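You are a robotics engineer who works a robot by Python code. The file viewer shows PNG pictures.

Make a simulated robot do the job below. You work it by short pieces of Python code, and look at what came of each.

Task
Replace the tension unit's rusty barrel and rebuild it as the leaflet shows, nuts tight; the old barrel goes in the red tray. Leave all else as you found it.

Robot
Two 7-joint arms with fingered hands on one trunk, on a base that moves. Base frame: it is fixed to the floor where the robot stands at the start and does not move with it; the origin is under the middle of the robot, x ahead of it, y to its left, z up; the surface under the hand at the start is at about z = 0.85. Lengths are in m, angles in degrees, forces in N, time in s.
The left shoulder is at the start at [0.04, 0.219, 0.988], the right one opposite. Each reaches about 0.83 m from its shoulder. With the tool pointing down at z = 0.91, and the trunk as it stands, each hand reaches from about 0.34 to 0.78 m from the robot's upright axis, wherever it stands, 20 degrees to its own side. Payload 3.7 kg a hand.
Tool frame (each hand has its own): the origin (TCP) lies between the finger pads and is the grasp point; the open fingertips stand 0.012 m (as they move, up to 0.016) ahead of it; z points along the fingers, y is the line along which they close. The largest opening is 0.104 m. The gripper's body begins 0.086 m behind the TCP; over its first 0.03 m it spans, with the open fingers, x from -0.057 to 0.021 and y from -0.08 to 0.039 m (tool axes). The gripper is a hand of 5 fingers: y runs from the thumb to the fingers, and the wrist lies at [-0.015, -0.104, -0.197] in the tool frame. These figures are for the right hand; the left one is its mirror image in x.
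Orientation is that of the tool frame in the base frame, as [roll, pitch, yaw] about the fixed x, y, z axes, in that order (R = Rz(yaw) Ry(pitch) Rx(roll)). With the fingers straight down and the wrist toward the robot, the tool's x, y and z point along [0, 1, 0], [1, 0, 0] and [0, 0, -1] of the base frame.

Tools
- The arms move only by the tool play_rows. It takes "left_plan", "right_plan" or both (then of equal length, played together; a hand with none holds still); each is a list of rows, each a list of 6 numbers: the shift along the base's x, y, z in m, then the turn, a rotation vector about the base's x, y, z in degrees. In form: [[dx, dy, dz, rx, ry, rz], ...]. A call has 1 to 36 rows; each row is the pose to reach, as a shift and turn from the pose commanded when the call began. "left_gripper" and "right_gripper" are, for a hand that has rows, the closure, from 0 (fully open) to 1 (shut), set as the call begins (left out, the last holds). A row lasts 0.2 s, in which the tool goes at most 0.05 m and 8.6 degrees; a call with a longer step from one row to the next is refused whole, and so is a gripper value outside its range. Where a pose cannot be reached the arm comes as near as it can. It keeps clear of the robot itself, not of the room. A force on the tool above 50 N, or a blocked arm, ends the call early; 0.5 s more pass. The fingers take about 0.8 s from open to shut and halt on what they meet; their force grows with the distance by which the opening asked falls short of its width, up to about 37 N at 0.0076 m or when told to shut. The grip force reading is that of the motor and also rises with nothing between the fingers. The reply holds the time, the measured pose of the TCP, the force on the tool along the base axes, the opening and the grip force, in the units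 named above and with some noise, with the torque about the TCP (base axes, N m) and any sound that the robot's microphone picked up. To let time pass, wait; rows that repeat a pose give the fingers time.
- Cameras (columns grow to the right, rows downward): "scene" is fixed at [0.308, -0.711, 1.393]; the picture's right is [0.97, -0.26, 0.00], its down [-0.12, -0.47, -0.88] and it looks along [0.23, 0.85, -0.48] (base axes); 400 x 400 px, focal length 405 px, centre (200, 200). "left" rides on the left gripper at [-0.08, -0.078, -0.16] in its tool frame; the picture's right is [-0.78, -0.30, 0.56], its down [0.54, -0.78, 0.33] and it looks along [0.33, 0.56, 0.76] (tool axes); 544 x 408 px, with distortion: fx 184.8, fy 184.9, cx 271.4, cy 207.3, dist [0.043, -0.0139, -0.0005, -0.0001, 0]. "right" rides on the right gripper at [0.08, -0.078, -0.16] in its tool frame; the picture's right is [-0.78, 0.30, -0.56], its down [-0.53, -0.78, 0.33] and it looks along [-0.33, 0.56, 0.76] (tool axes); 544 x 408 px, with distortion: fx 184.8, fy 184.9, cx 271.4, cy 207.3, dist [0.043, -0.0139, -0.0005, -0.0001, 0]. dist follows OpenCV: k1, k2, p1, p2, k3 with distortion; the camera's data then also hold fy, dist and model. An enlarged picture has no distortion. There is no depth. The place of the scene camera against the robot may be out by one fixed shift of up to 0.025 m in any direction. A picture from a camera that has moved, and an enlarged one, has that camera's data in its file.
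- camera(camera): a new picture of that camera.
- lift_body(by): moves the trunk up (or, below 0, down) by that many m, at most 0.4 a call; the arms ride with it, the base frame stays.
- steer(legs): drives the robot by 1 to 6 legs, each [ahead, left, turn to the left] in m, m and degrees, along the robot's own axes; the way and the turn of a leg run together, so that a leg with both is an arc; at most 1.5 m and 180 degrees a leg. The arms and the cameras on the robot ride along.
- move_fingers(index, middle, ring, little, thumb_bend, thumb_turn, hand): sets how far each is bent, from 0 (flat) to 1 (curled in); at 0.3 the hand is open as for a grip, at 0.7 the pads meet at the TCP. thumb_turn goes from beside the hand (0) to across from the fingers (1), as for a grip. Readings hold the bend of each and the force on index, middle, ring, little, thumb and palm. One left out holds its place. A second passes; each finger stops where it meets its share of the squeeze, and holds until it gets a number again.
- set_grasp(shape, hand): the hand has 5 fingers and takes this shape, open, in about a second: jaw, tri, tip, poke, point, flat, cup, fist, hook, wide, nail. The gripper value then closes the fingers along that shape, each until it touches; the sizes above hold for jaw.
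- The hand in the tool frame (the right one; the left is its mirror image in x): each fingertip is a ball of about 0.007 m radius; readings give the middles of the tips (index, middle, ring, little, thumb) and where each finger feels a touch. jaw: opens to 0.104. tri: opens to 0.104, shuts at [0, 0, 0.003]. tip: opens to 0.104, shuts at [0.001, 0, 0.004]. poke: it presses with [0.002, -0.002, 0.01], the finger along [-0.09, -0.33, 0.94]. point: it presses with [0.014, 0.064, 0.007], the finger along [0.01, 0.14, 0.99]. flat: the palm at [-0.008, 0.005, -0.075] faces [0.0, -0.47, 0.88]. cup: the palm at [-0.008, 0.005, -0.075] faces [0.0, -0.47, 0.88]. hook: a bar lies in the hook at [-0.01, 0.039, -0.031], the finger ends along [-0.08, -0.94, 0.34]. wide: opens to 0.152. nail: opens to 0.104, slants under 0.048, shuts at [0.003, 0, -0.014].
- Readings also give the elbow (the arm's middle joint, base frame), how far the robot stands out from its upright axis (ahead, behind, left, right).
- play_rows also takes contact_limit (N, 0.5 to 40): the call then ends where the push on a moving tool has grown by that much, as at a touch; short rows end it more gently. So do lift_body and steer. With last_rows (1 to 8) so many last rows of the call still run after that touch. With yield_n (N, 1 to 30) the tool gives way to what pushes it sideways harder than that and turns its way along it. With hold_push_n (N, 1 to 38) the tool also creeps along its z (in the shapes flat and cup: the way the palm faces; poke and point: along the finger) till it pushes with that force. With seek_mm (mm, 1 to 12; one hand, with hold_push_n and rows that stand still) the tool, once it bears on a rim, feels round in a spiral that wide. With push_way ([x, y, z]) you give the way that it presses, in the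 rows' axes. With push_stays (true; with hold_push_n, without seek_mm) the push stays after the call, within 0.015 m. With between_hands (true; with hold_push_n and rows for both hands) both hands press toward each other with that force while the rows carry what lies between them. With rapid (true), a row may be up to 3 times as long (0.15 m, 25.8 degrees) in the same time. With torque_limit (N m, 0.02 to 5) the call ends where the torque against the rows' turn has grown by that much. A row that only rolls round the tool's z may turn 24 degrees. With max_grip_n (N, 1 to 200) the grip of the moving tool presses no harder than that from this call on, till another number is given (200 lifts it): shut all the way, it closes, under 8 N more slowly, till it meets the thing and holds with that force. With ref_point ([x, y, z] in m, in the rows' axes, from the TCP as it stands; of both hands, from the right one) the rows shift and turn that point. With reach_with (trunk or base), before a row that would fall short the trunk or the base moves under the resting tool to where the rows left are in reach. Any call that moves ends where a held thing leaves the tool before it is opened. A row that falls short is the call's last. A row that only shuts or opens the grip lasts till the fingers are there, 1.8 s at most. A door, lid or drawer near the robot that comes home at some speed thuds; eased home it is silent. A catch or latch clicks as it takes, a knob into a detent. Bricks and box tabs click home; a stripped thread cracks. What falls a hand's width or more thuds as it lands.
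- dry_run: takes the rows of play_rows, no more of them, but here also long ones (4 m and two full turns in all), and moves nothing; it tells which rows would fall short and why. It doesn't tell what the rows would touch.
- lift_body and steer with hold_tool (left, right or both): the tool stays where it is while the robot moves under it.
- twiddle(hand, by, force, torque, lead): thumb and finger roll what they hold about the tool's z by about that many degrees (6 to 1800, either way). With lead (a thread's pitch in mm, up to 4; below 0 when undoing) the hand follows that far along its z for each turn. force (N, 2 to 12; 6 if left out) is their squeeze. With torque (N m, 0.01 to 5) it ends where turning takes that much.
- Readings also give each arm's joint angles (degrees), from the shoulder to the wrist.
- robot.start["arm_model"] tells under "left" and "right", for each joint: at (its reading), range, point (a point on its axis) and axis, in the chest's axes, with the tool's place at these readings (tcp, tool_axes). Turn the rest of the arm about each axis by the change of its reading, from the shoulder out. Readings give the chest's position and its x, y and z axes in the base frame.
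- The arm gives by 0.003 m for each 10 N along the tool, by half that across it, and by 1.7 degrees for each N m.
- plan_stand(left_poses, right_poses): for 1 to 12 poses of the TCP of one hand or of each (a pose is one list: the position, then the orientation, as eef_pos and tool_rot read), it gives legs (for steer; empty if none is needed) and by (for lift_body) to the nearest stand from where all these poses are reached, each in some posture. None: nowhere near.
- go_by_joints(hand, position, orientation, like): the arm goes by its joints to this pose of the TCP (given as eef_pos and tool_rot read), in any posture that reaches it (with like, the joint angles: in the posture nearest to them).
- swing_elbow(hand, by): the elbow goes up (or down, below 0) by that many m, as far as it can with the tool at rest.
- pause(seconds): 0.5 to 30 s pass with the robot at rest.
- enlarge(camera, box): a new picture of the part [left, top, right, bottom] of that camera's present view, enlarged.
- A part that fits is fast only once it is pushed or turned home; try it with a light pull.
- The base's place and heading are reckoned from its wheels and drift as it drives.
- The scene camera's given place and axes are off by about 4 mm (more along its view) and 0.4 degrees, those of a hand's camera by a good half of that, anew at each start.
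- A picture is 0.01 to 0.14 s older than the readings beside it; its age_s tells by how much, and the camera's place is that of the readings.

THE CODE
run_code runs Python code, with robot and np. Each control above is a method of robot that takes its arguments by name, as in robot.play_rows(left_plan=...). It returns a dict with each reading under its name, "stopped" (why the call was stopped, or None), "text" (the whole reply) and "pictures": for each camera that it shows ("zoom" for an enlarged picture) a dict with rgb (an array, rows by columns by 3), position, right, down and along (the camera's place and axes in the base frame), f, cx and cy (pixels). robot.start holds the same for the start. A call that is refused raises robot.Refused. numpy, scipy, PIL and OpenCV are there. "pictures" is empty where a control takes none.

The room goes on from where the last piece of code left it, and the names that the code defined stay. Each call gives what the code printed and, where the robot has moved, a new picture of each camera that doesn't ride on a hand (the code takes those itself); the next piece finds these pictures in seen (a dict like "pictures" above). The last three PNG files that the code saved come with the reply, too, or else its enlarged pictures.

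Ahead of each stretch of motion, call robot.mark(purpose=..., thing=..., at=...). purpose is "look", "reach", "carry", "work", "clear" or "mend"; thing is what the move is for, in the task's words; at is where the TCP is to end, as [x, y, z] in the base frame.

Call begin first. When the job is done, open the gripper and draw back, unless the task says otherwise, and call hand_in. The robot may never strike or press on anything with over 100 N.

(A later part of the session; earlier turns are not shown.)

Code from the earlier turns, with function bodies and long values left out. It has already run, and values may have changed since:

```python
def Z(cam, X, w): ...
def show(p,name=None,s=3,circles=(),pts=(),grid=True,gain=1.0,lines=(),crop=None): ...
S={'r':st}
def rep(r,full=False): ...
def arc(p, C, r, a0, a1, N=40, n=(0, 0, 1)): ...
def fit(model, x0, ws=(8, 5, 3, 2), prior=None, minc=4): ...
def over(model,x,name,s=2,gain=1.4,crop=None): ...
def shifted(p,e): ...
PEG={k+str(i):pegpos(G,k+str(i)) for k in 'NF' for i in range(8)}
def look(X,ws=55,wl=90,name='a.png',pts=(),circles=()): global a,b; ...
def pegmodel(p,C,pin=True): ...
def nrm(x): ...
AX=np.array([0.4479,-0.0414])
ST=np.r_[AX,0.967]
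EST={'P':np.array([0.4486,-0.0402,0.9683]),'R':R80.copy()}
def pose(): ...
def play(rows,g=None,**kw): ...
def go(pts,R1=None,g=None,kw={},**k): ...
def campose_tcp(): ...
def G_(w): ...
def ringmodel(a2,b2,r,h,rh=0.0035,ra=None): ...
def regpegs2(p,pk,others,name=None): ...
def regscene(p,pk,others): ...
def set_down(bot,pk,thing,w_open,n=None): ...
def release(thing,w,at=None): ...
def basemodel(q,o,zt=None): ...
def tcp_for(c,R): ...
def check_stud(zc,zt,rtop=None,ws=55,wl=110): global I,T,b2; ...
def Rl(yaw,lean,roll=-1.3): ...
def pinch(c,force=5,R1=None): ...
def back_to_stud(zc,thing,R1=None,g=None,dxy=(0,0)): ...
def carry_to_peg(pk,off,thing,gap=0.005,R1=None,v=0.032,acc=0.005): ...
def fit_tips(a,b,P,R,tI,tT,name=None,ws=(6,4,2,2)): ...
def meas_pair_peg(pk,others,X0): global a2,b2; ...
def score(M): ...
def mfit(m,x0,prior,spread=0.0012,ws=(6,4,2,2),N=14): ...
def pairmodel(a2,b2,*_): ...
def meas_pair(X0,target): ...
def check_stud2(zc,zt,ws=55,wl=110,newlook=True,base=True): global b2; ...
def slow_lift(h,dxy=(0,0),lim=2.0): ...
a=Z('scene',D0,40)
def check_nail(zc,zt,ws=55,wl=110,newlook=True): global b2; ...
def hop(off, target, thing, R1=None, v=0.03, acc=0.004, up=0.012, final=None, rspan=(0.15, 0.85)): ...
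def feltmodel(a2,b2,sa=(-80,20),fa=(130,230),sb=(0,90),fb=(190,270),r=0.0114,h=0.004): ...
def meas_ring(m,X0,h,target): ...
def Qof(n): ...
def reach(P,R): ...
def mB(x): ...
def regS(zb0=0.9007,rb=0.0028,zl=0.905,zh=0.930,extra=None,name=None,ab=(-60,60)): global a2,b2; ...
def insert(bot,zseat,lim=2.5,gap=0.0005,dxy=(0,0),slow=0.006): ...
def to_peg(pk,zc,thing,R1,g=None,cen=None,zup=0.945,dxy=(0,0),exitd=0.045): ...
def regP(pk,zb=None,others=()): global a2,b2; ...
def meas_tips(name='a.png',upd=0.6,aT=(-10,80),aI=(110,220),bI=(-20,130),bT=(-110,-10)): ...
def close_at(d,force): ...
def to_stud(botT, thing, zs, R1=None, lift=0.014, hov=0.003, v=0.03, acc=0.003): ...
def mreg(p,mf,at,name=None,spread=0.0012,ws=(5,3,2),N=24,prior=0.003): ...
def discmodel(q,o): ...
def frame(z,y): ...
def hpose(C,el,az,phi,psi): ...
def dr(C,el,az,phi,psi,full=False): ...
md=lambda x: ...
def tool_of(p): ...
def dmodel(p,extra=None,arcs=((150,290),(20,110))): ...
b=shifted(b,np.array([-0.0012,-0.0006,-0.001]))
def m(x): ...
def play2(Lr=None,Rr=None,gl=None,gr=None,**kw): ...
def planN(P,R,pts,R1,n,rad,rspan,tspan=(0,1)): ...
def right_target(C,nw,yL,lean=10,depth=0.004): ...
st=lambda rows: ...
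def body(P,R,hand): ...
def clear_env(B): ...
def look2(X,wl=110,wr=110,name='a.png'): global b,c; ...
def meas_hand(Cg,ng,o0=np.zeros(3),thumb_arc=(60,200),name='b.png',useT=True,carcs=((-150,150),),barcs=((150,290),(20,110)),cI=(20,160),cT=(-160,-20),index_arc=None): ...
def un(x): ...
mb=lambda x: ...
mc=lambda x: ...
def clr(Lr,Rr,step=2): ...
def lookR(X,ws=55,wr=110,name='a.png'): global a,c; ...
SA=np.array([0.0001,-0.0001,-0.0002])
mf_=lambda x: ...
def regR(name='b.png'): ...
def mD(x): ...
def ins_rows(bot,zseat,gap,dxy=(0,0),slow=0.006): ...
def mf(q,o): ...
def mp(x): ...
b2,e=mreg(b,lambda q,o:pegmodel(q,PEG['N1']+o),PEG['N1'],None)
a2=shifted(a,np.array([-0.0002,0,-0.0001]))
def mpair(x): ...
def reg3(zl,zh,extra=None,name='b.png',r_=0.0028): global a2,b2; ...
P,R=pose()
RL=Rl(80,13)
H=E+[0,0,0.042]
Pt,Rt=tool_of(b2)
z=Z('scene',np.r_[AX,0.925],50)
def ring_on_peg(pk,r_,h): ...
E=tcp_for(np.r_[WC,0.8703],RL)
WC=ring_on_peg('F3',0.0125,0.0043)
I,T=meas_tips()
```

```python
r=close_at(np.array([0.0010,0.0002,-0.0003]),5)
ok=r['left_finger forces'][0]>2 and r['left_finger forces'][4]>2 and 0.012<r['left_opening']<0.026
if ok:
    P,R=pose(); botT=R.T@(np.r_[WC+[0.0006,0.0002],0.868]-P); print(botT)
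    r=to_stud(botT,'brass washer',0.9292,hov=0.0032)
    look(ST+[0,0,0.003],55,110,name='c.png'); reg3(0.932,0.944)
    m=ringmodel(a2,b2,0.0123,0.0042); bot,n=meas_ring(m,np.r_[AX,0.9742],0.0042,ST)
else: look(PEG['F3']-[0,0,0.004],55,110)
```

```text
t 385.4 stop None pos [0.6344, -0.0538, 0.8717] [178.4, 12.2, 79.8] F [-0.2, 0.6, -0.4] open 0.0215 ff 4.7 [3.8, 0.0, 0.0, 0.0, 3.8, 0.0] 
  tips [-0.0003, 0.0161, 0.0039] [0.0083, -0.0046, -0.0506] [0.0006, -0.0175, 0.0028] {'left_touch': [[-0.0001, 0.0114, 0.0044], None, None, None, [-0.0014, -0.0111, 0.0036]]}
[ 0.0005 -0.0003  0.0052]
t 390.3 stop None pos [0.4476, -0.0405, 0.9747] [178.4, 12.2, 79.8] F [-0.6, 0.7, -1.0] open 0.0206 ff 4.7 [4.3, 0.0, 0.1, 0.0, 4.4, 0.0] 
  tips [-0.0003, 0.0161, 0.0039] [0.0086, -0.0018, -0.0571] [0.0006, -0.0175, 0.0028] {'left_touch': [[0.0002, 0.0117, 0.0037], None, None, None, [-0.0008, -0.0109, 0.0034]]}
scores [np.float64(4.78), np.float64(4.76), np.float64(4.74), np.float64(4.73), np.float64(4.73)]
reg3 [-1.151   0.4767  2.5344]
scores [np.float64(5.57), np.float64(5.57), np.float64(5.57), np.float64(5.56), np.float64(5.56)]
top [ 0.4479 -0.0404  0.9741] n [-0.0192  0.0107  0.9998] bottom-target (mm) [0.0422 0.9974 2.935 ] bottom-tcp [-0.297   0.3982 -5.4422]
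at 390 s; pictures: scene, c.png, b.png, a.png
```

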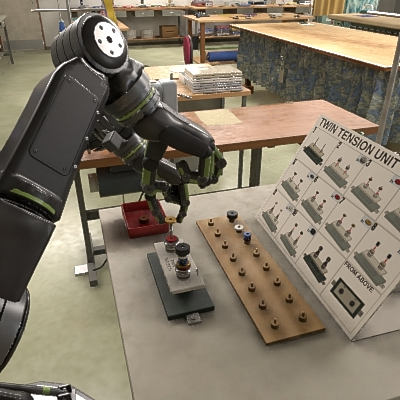

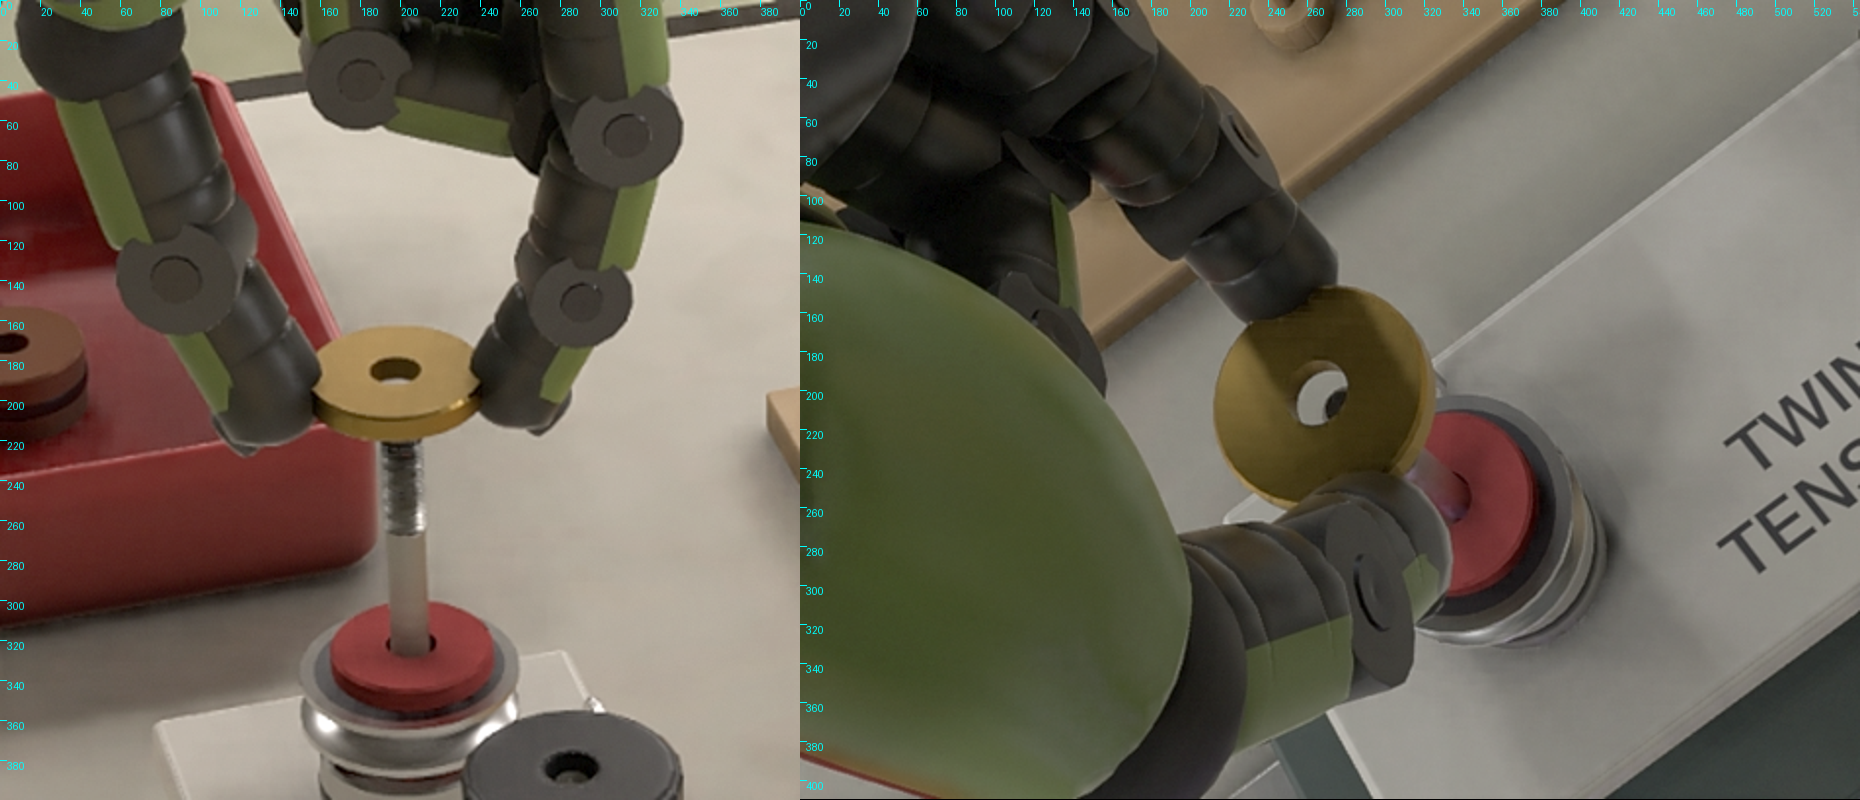

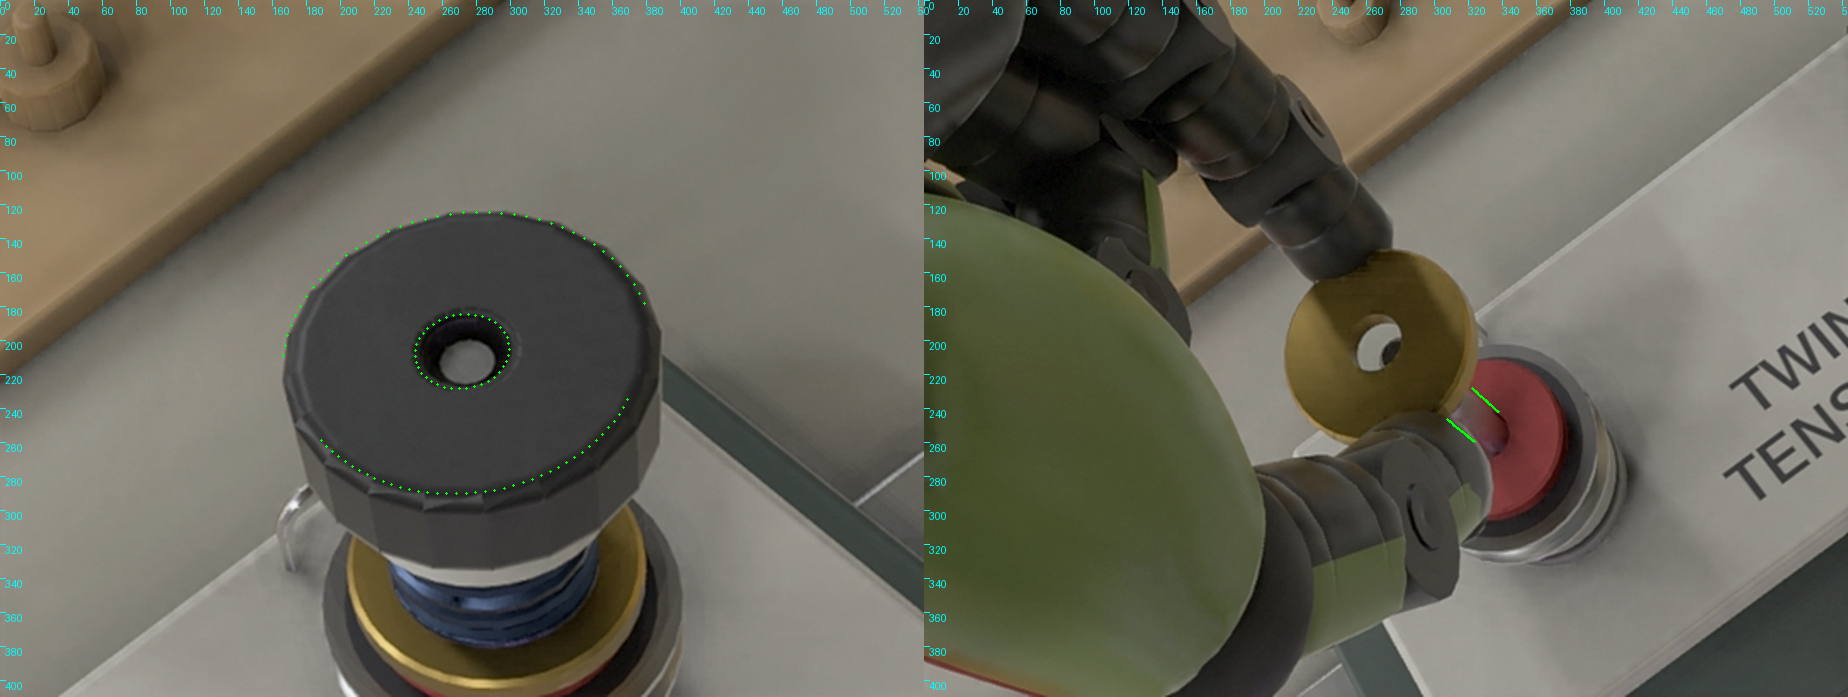

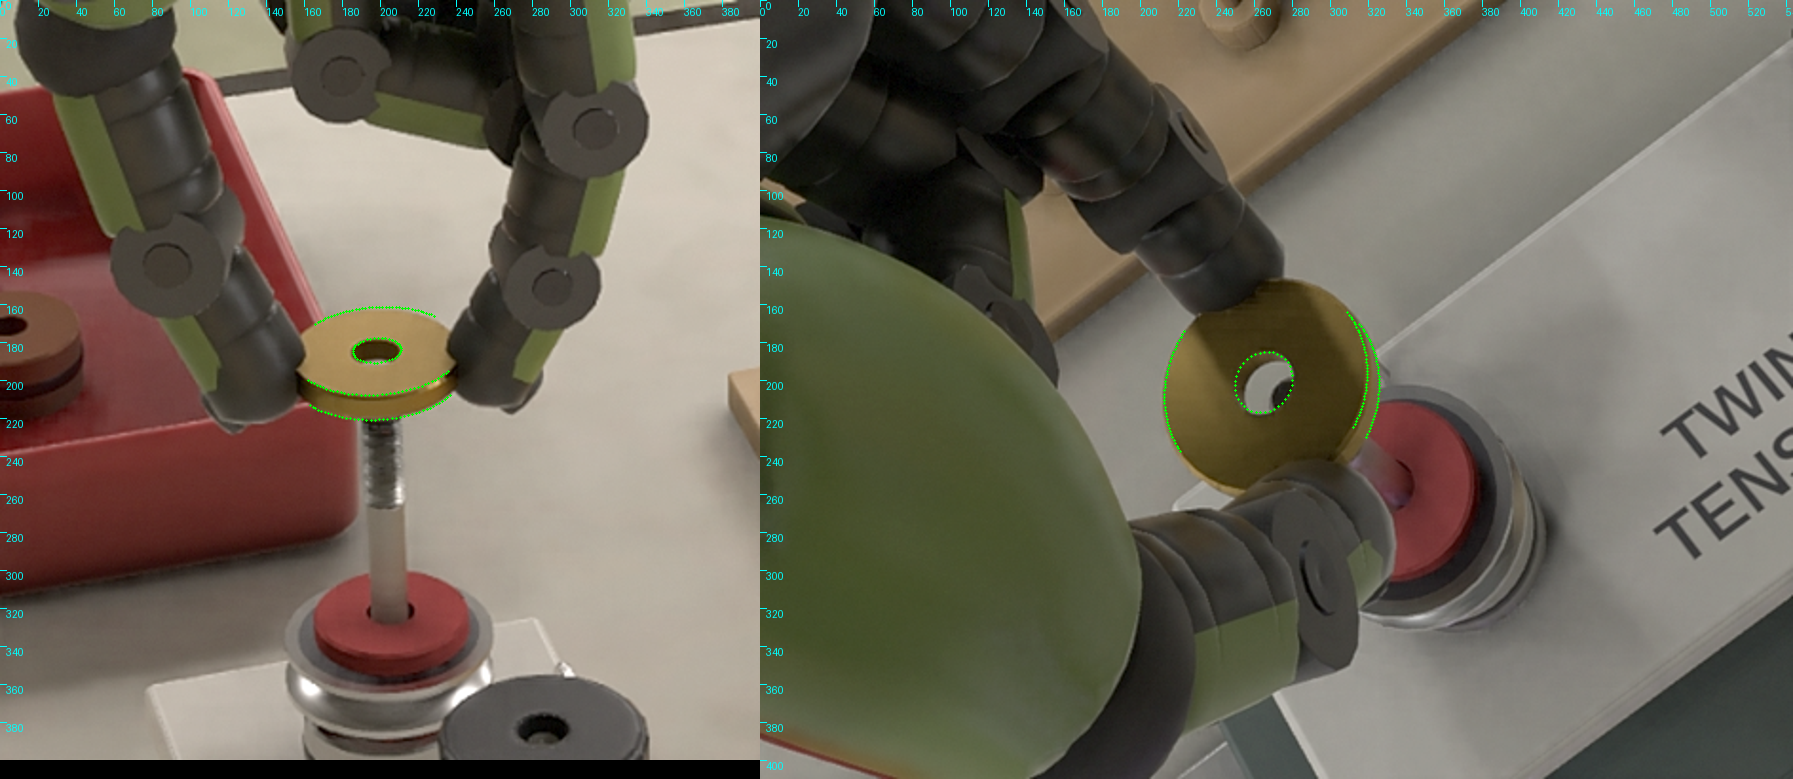

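```python
def felt_centre(zt=0.9292):
    mf_=lambda x:[(a2,arc(a2,np.r_[x[:2],zt-0.0002],0.0114,100,160),0),(a2,arc(a2,np.r_[x[:2],zt-0.0002],0.0114,205,270),0),(a2,arc(a2,np.r_[x[:2],zt-0.0002],0.0114,-60,60),0),(a2,arc(a2,np.r_[x[:2],zt],0.0035,-100,100),0)]
    F=fit(mf_,AX.copy(),ws=(6,4,2,2)); print('felt',(F-AX)*1000); return F
FC=felt_centre()
def mf(q,o):
    F=np.r_[FC,0]+o
    return [(q,arc(q,ST+o,0.0022,150,260,N=30),0),(q,arc(q,F+[0,0,0.9253],0.0114,-10,80),0),(q,arc(q,F+[0,0,0.929],0.0114,100,130,N=14),0),(q,arc(q,F+[0,0,0.9292],0.0035,0,80,N=14),0)]
b2,e=mreg(b,mf,ST,'b.png'); print(e)
m=ringmodel(a2,b2,0.0123,0.0042); bot2,n2=meas_ring(m,np.r_[AX,0.9742],0.0042,ST)
```

```text
felt [ 0.1223 -0.2911]
mreg [(np.float64(5.39), array([-0.3, -0.3])), (np.float64(4.99), array([ 0.5, -0.1])), (np.float64(4.34), array([-0.7, -1.4]))]
[-0.0001 -0.0004 -0.0001]
scores [np.float64(5.72), np.float64(5.72), np.float64(5.72), np.float64(5.72), np.float64(5.72)]
top [ 0.4473 -0.0418  0.9749] n [0.0148 0.0182 0.9997] bottom-target (mm) [-0.6297 -0.4459  3.718 ] bottom-tcp [-0.9689 -1.0452 -4.6592]
at 390 s; pictures: b.png, a.png
```

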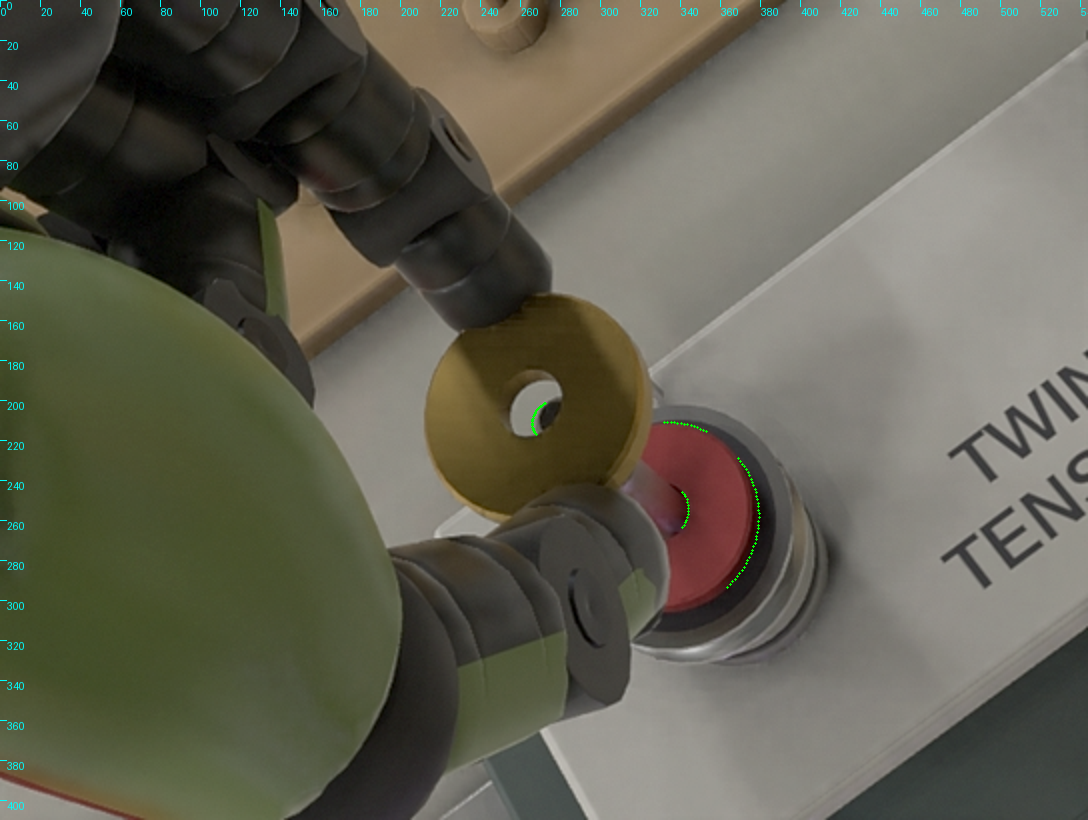

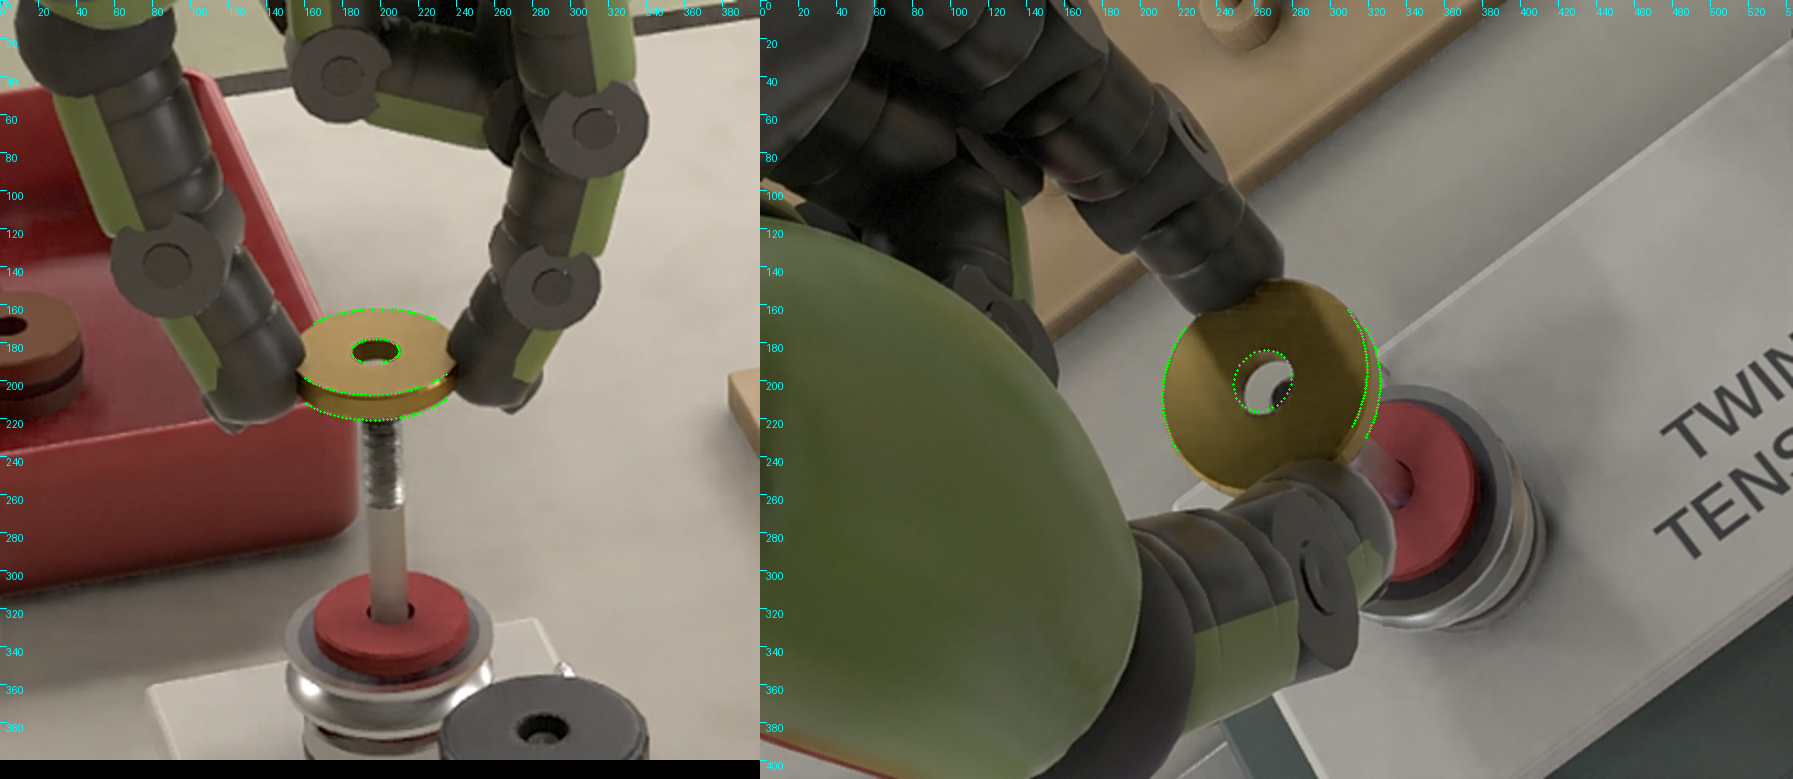

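```python
bot=ST+np.array([-0.0005,-0.0002,0.0035]); P0_=EST['P'].copy()
r=insert(bot,0.9292,gap=0.0012,lim=2.0,slow=0.008)
print(EST['P']-P0_)
look(np.r_[AX,0.935],55,110)
```

```text
t 393.5 stop None pos [0.4488, -0.0409, 0.9348] [178.4, 12.2, 79.8] F [-0.2, -0.3, 1.5] open 0.0203 ff 5.4 [4.7, 0.0, 0.0, 0.0, 5.9, 0.0] 
  tips [-0.0003, 0.0161, 0.0039] [0.0086, -0.0018, -0.0571] [-0.0003, -0.0167, 0.0025] {'left_touch': [[0.0013, 0.0125, 0.0029], None, None, None, [-0.0007, -0.0124, 0.005]]}
[ 0.0005  0.0002 -0.0401]
at 393 s; pictures: scene, a.png
```

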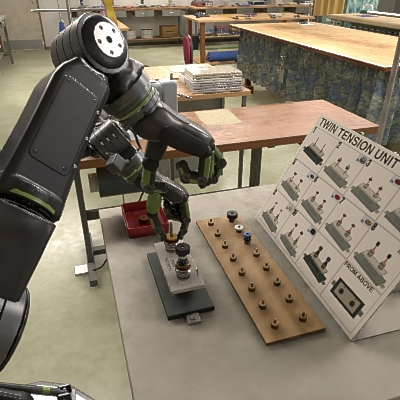

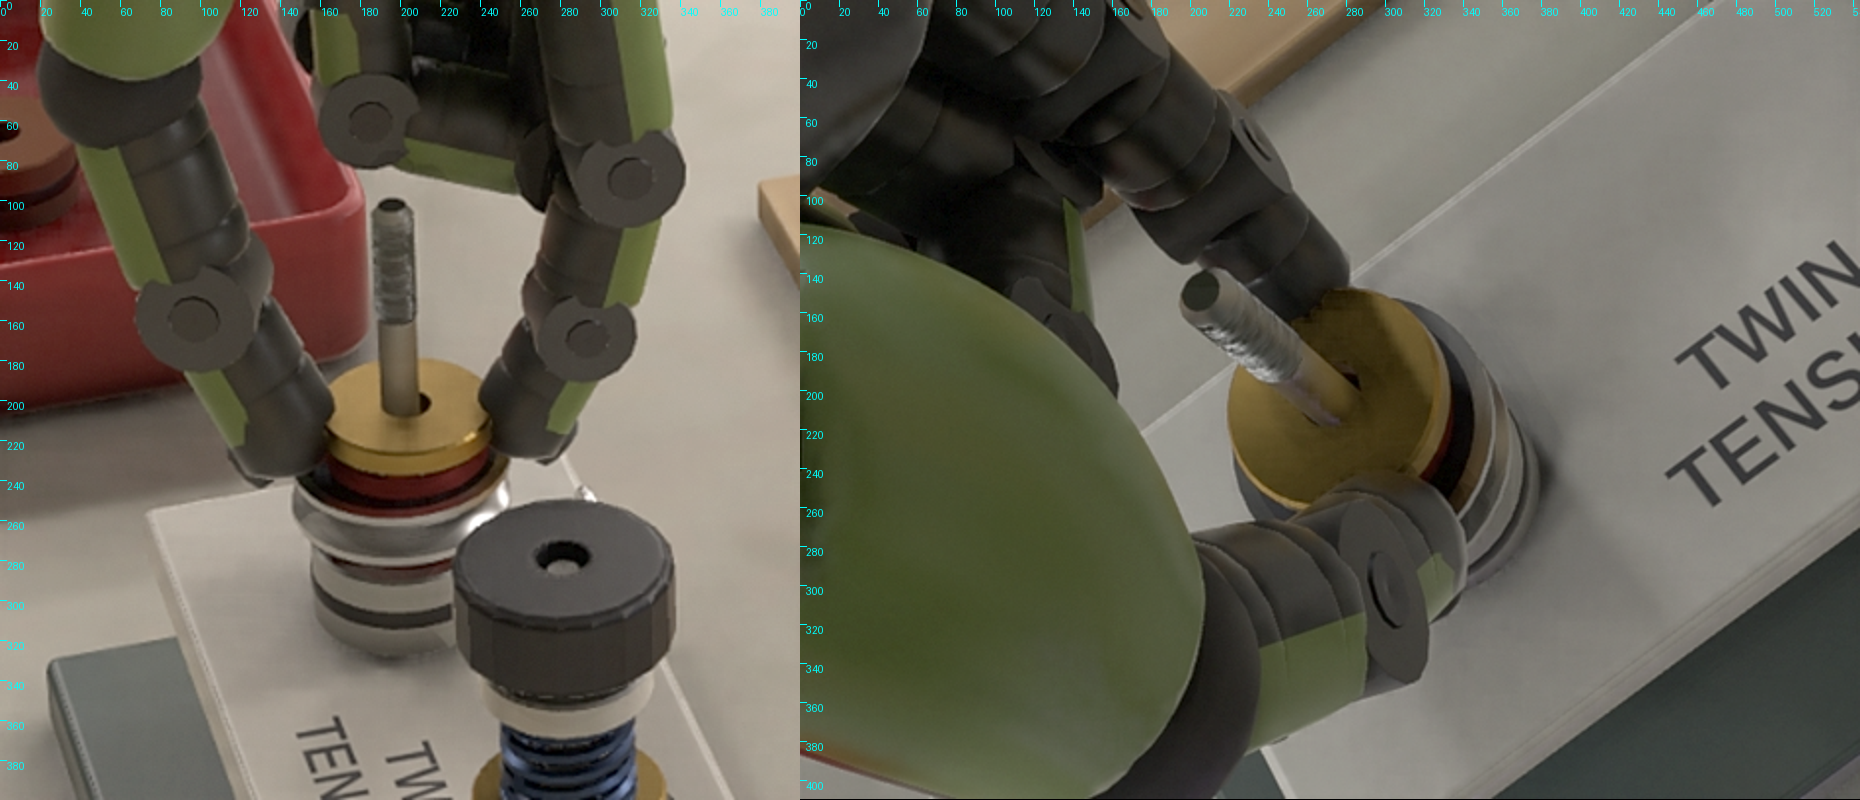

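```python
def over_to_peg(pk,zc,thing,R1,g=None,dxy=(0,0)):
    P,R=pose(); E=tcp_for(np.r_[PEG[pk][:2]+dxy,zc],R1); u=(E-P)[:2]; u/=np.linalg.norm(u)
    robot.mark(purpose='reach',thing=thing,at=list(map(float,E)))
    return go([[P[0],P[1],1.004],[*(P[:2]+u*0.07),1.0],E+[0,0,0.07],E],R1,g=g,v=0.035,acc=0.004,rad=[(0.02,0.03),(0.03,0.05),(0.05,0.04)],rspan=(0.35,0.85))
release('brass washer',0.033)
EST['P']=0.5*EST['P']+0.5*(np.array(S['r']['left_eef_pos'])+campose_tcp())/2
r=over_to_peg('F2',0.8785,'spring',RL,g=G_(0.029))
look(PEG['F2'],55,110,name='c.png')
b2,e=mreg(b,lambda q,o:pegmodel(q,PEG['F3']+o),PEG['F3'],None); a2,e2=regscene(a,'F2',['F3']); print(e,e2)
def springmodel(x):
    n=nrm(x[3:5]); C=x[:3]
    return [(a2,arc(a2,C,0.0035,0,360,n=n),0),(b2,arc(b2,C,0.0035,0,360,n=n),0),(a2,arc(a2,C,0.0083,110,250,n=n),0),(a2,arc(a2,C,0.0083,-55,55,n=n),0),(b2,arc(b2,C,0.0083,170,270,n=n),0),(b2,arc(b2,C,0.0083,10,100,n=n),0),
            (a2,arc(a2,C-n*0.016,0.0084,-50,50,n=n),0),(b2,arc(b2,C-n*0.016,0.0084,10,70,n=n),0)]
x=mfit(springmodel,np.r_[PEG['F2'][:2],0.884,0,0],[.02]*3+[.0003]*2); over(springmodel,x,'b.png',1.8); SC=x[:3]; print(SC,nrm(x[3:5]),(SC-PEG['F2'])*1000)
I,T=meas_tips(); print('mid-spring',((I+T)/2-np.r_[SC[:2],0.8785])*1000)
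```

```text
t 394.8 stop None pos [0.4482, -0.0417, 0.9333] [178.4, 12.2, 79.8] F [1.0, 0.2, 0.5] open 0.0334 ff 0.0 [0.1, 0.0, 0.0, 0.0, 0.0, 0.1] 
  tips [0.0001, 0.0245, 0.0044] [0.0089, -0.0038, -0.0478] [-0.0011, -0.0236, 0.0029] {}
t 399.5 stop None pos [0.6314, -0.0028, 0.8813] [178.4, 12.2, 79.8] F [0.0, 0.3, 0.1] open 0.0284 ff 0.1 [0.1, 0.0, 0.0, 0.1, 0.1, 0.1] 
  tips [-0.0007, 0.021, 0.0047] [0.0085, -0.0037, -0.0471] [0.0, -0.0219, 0.0032] {}
mreg [(np.float64(4.07), array([-0.1, -1. ])), (np.float64(4.01), array([-0. ,  0.4])), (np.float64(4.01), array([-0. ,  0.4]))]
[-0.0009  0.0001 -0.0005] [-0.0003  0.0002  0.0001]
scores [np.float64(5.46), np.float64(5.46), np.float64(5.46), np.float64(5.46), np.float64(5.45)]
[ 0.6305 -0.0037  0.8846] [ 0.05   -0.0243  0.9985] [-1.3912  0.4602  8.0349]
scores [np.float64(5.12), np.float64(5.11), np.float64(5.1), np.float64(5.1), np.float64(5.1)]
vision [ 0.6315 -0.0014  0.8813] [ 0.0001 -0.0003] est [ 0.632  -0.0034  0.8818] read [0.6314, -0.0028, 0.8813] cam [ 0.6312 -0.0021  0.8805] 
 I [ 0.6522 -0.0068  0.8773] T [0.6097 0.0017 0.8777] mid [ 0.631  -0.0025  0.8775]
mid-spring [ 0.472   1.1932 -1.0043]
at 400 s; pictures: scene, c.png, b.png, a.png
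```

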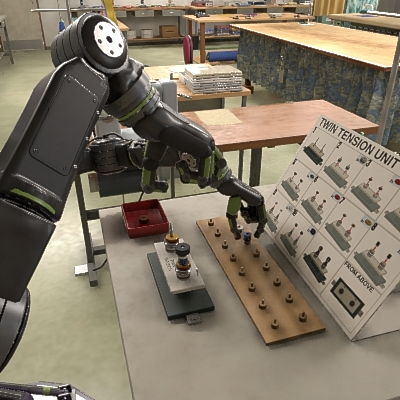

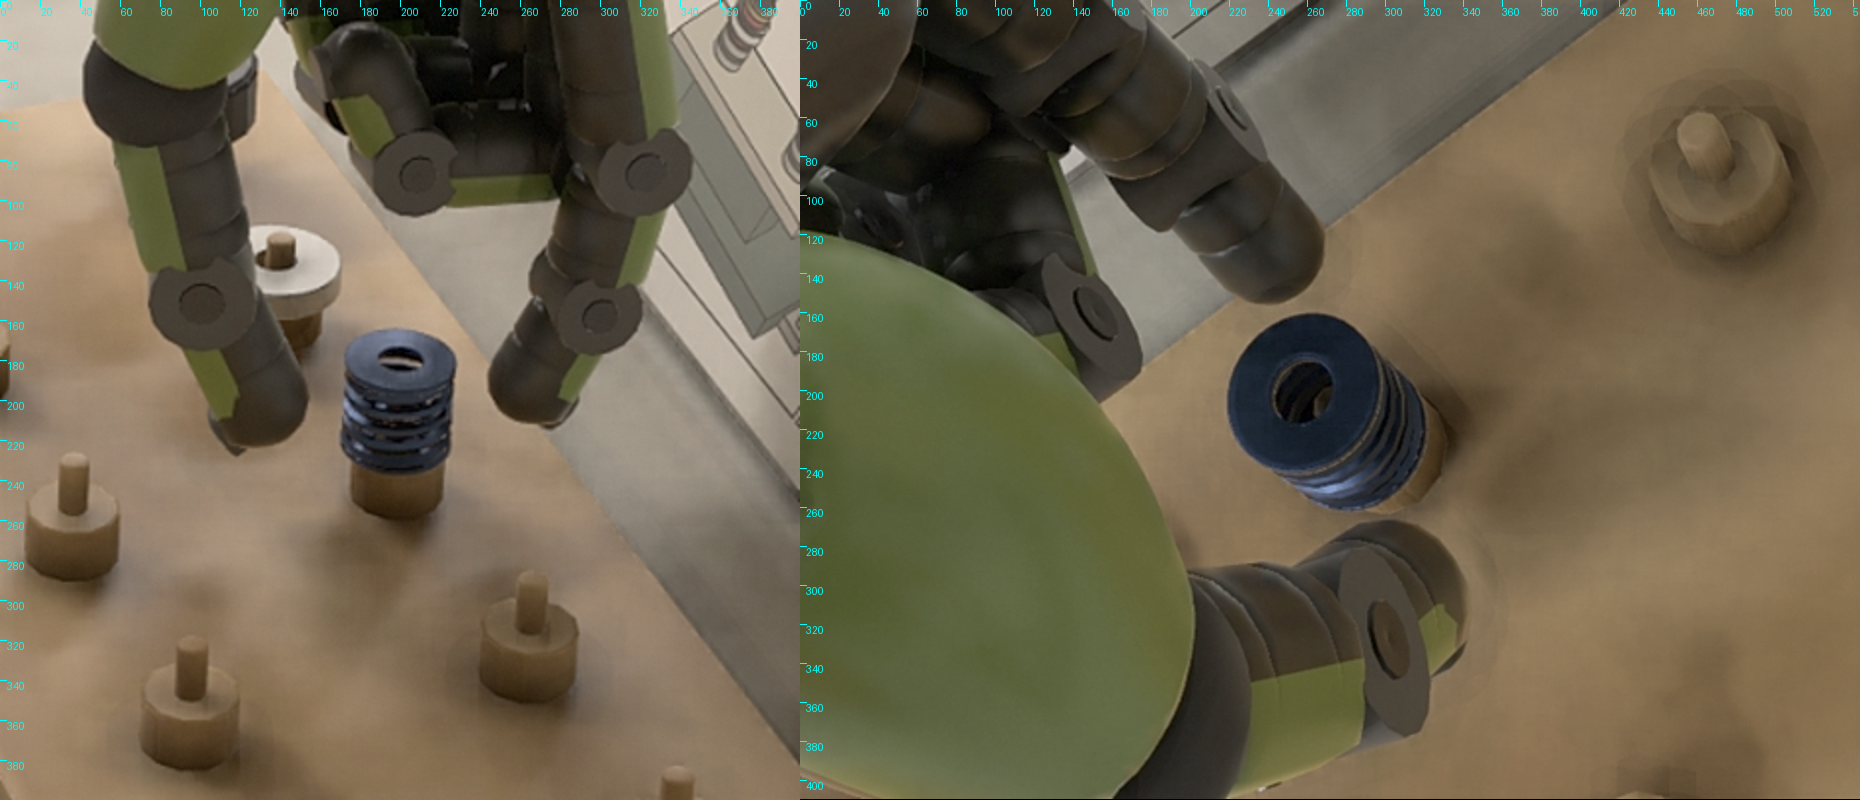

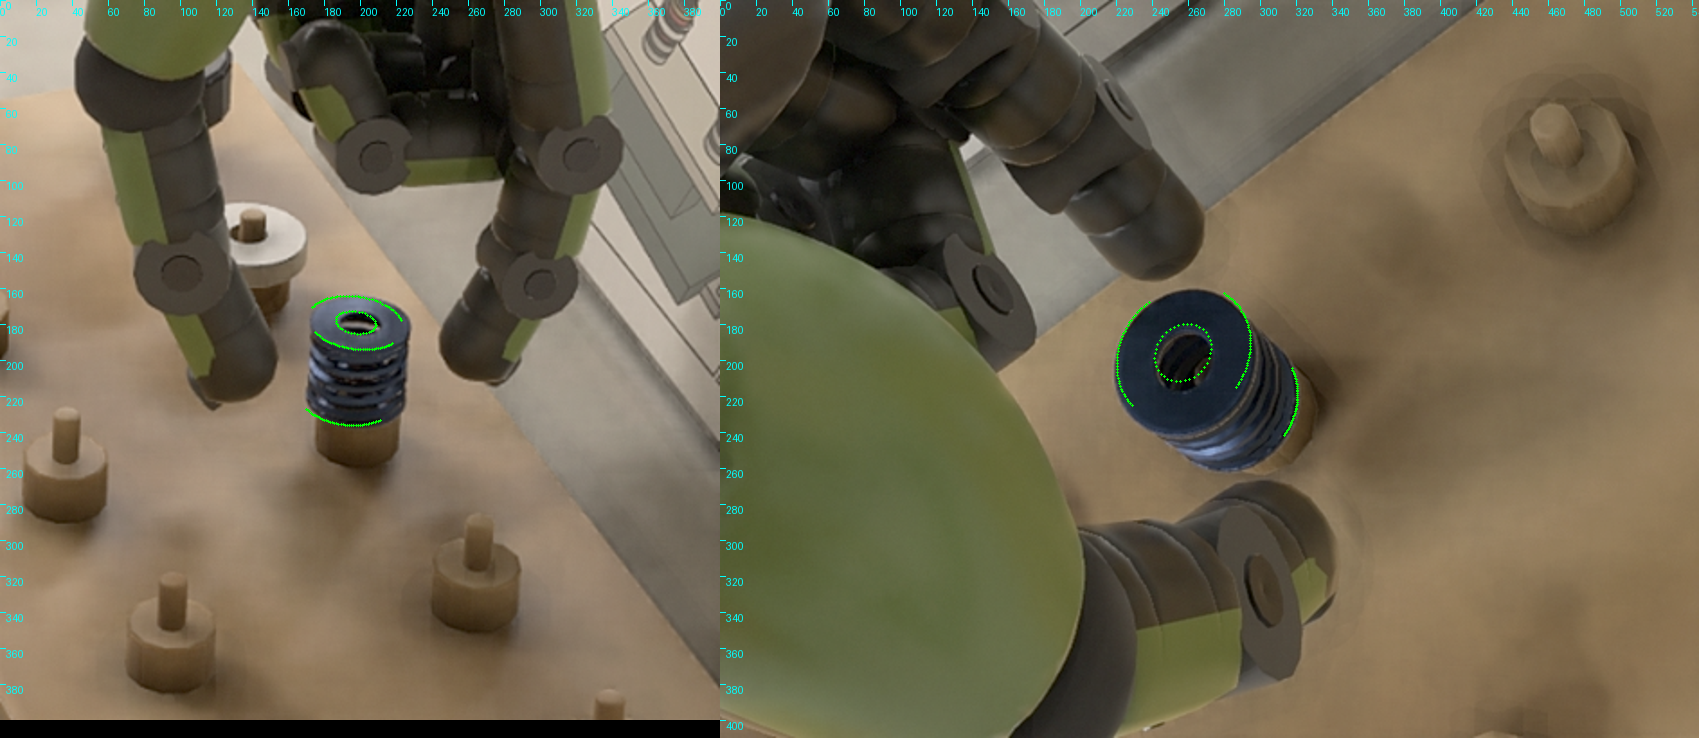

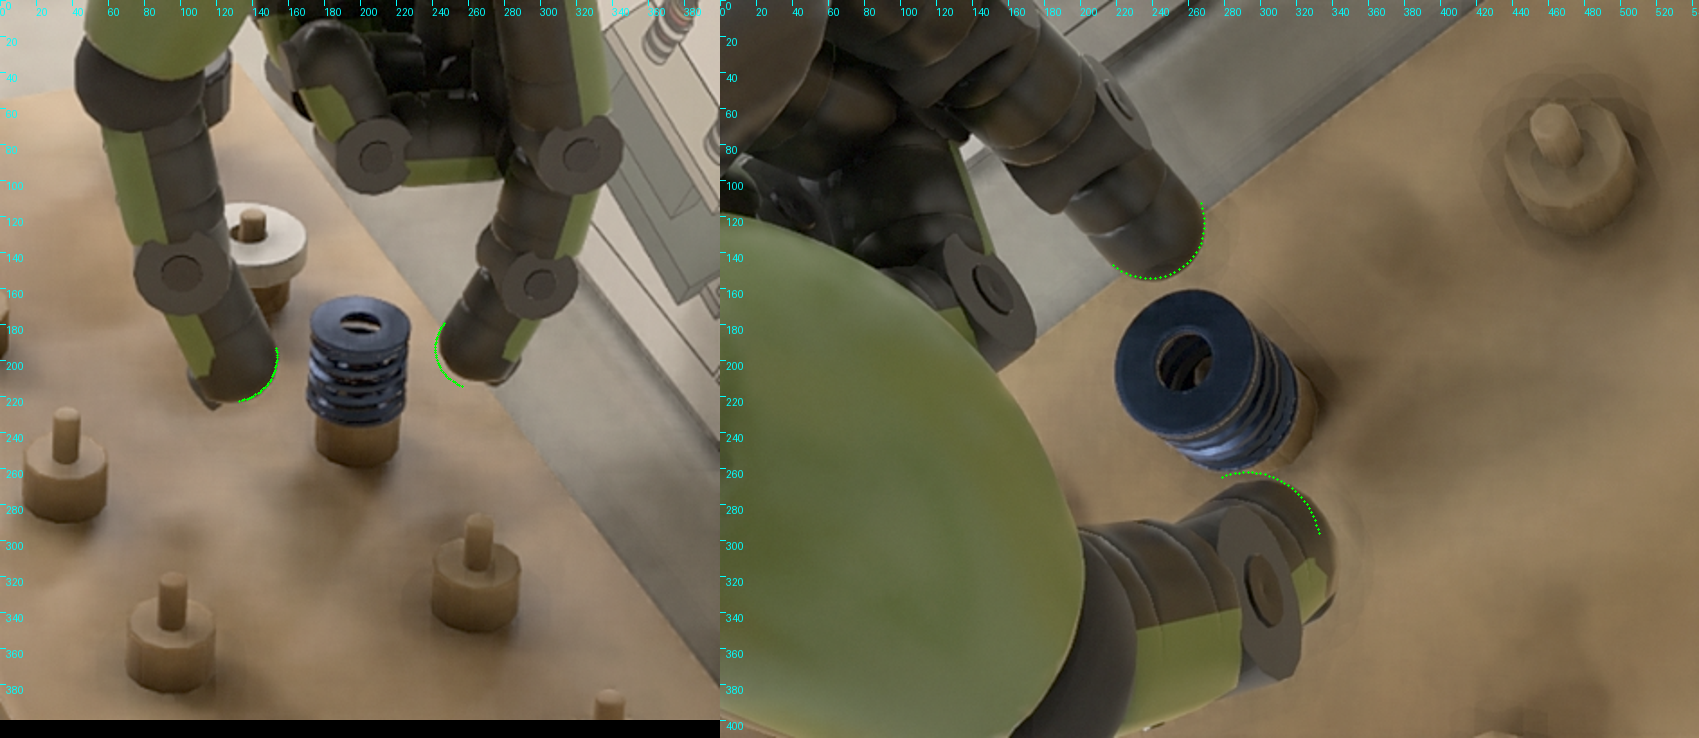

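```python
EST['P']=np.array([0.6316,-0.0026,0.8815])
r=close_at(np.array([0.0004,-0.0004,0.0]),5)
ok=r['left_finger forces'][0]>2 and r['left_finger forces'][4]>2 and 0.006<r['left_opening']<0.02
if ok:
    P,R=pose(); botT=R.T@(np.array([0.6314,-0.0039,0.868])-P); print(botT)
    r=to_stud(botT,'spring',0.9335,hov=0.0032)
    look(ST+[0,0,0.006],55,110,name='c.png')
else: look(PEG['F2'],55,110)
```

```text
t 401.6 stop None pos [0.6311, -0.0026, 0.8823] [178.4, 12.2, 79.8] F [-0.2, -0.1, -0.7] open 0.0155 ff 5.1 [4.2, 0.0, 0.0, 0.1, 4.1, 0.1] 
  tips [-0.0002, 0.015, 0.004] [0.008, -0.0032, -0.0561] [-0.0007, -0.0125, 0.0017] {'left_touch': [[0.0, 0.0091, 0.0031], None, None, None, [-0.0014, -0.0076, 0.0028]]}
[ 0.0021 -0.0007  0.0134]
t 406.6 stop None pos [0.4503, -0.0413, 0.9837] [178.4, 12.2, 79.8] F [0.6, -0.7, 0.0] open 0.0146 ff 4.8 [3.5, 0.1, 0.0, 0.0, 3.6, 0.0] 
  tips [-0.0002, 0.0132, 0.0043] [0.0085, -0.0032, -0.0571] [-0.0005, -0.0136, 0.0019] {'left_touch': [[-0.0004, 0.0089, 0.0033], None, None, None, [-0.0012, -0.0073, 0.0023]]}
at 407 s; pictures: scene, c.png
```

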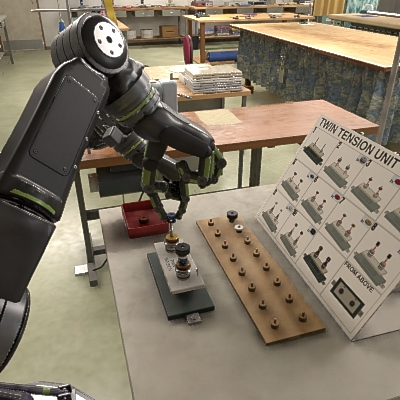

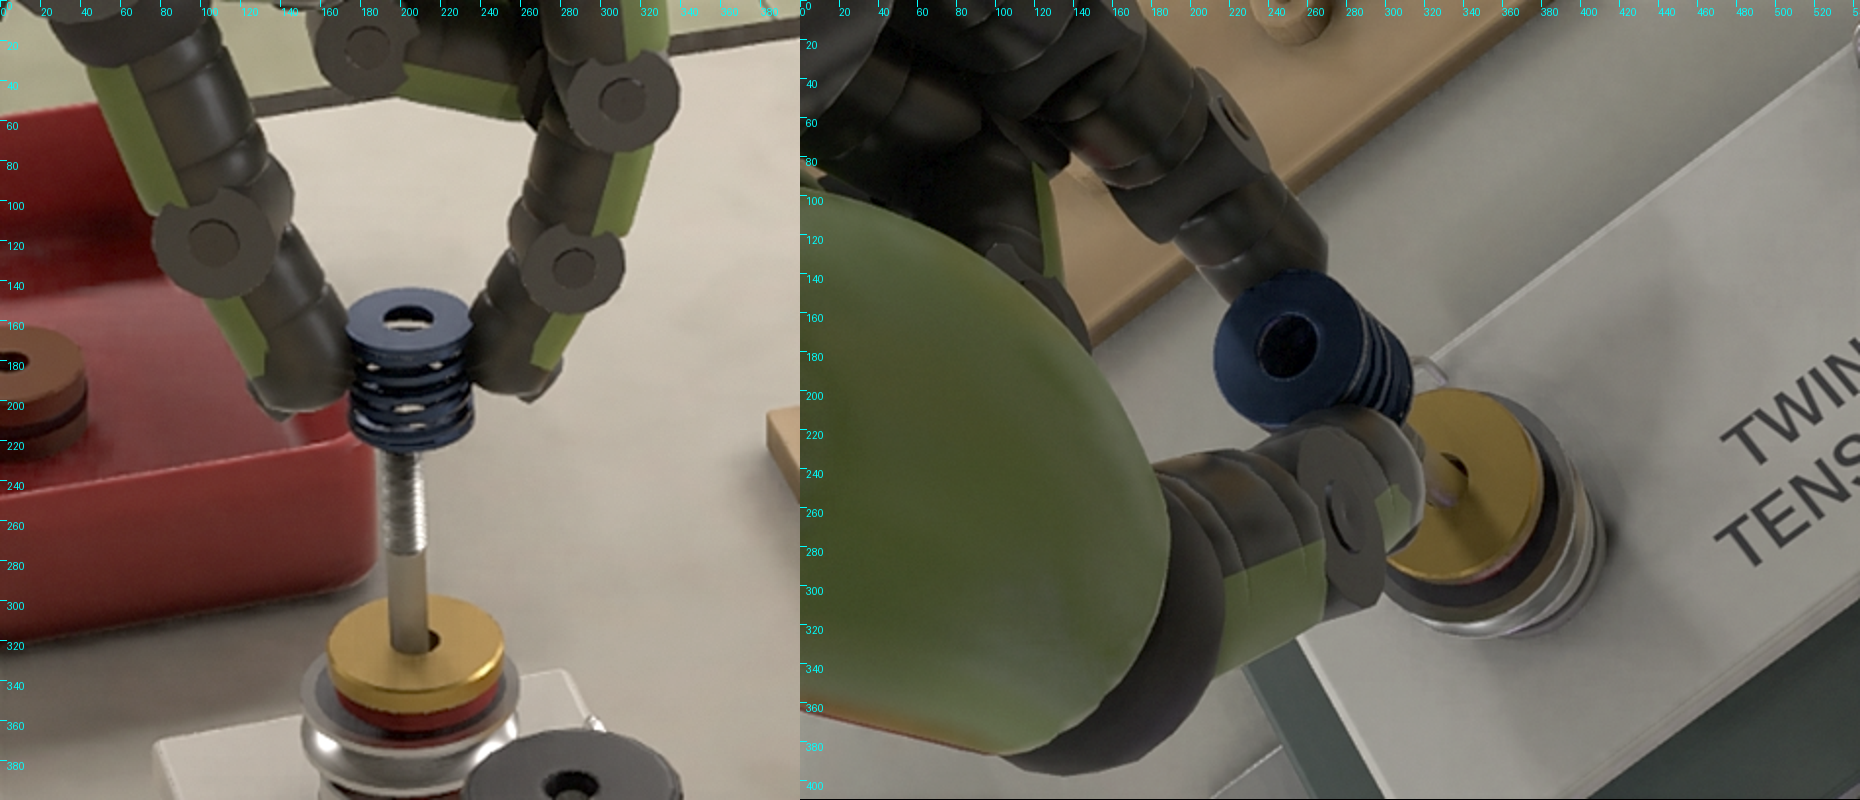

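```python
a2=shifted(a,SA)
def brass_centre(zt=0.9335):
    mf_=lambda x:[(a2,arc(a2,np.r_[x[:2],zt-0.0002],0.0123,100,160),0),(a2,arc(a2,np.r_[x[:2],zt-0.0002],0.0123,205,270),0),(a2,arc(a2,np.r_[x[:2],zt-0.004],0.0123,-60,60),0),(a2,arc(a2,np.r_[x[:2],zt],0.0035,-60,130),0)]
    F=fit(mf_,AX.copy(),ws=(6,4,2,2)); print('brass',(F-AX)*1000,fit.rms); return F
BC=brass_centre()
def mfb(q,o):
    F=np.r_[BC,0]+o
    return [(q,arc(q,F+[0,0,0.9295],0.0123,-60,70),0),(q,arc(q,F+[0,0,0.9333],0.0122,100,140,N=14),0),(q,arc(q,F+[0,0,0.9335],0.0035,0,120,N=14),0)]
b2,e=mreg(b,mfb,np.r_[AX,0.95],'b.png'); print(e)
def springmodel(x):
    n=nrm(x[3:5]); C=x[:3]
    return [(a2,arc(a2,C,0.0035,0,360,n=n),0),(b2,arc(b2,C,0.0035,0,360,n=n),0),(a2,arc(a2,C,0.0084,110,250,n=n),0),(b2,arc(b2,C,0.0084,130,290,n=n),0),
            (a2,arc(a2,C-n*0.016,0.0084,-75,75,n=n),0),(b2,arc(b2,C-n*0.016,0.0084,10,80,n=n),0),(a2,arc(a2,C-n*0.0152,0.0085,75,95,n=n,N=8),0),(a2,arc(a2,C-n*0.0152,0.0085,-95,-75,n=n,N=8),0)]
x=mfit(springmodel,np.r_[AX+[0.0015,0],0.986,0,0],[.02]*3+[.002]*2,N=24); over(springmodel,x,'a.png',1.8); n=nrm(x[3:5]); bot=x[:3]-0.016*n; print('top',(x[:3]-ST)*1000,'bot',(bot-ST)*1000,n)
```

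```text
brass [ 0.6352 -1.0646] 0.24957490936404572
mreg [(np.float64(5.94), array([ 0.2, -0.5])), (np.float64(5.93), array([ 0.1, -0.5])), (np.float64(5.93), array([ 0.1, -0.5]))]
[-0.0005  0.     -0.0002]
scores [np.float64(6.04), np.float64(6.04), np.float64(6.01), np.float64(6.01), np.float64(6.01)]
top [ 1.3995 -0.8399 19.132 ] bot [ 1.2748 -1.018   3.1335] [0.0078 0.0111 0.9999]
at 407 s; pictures: b.png, a.png
```

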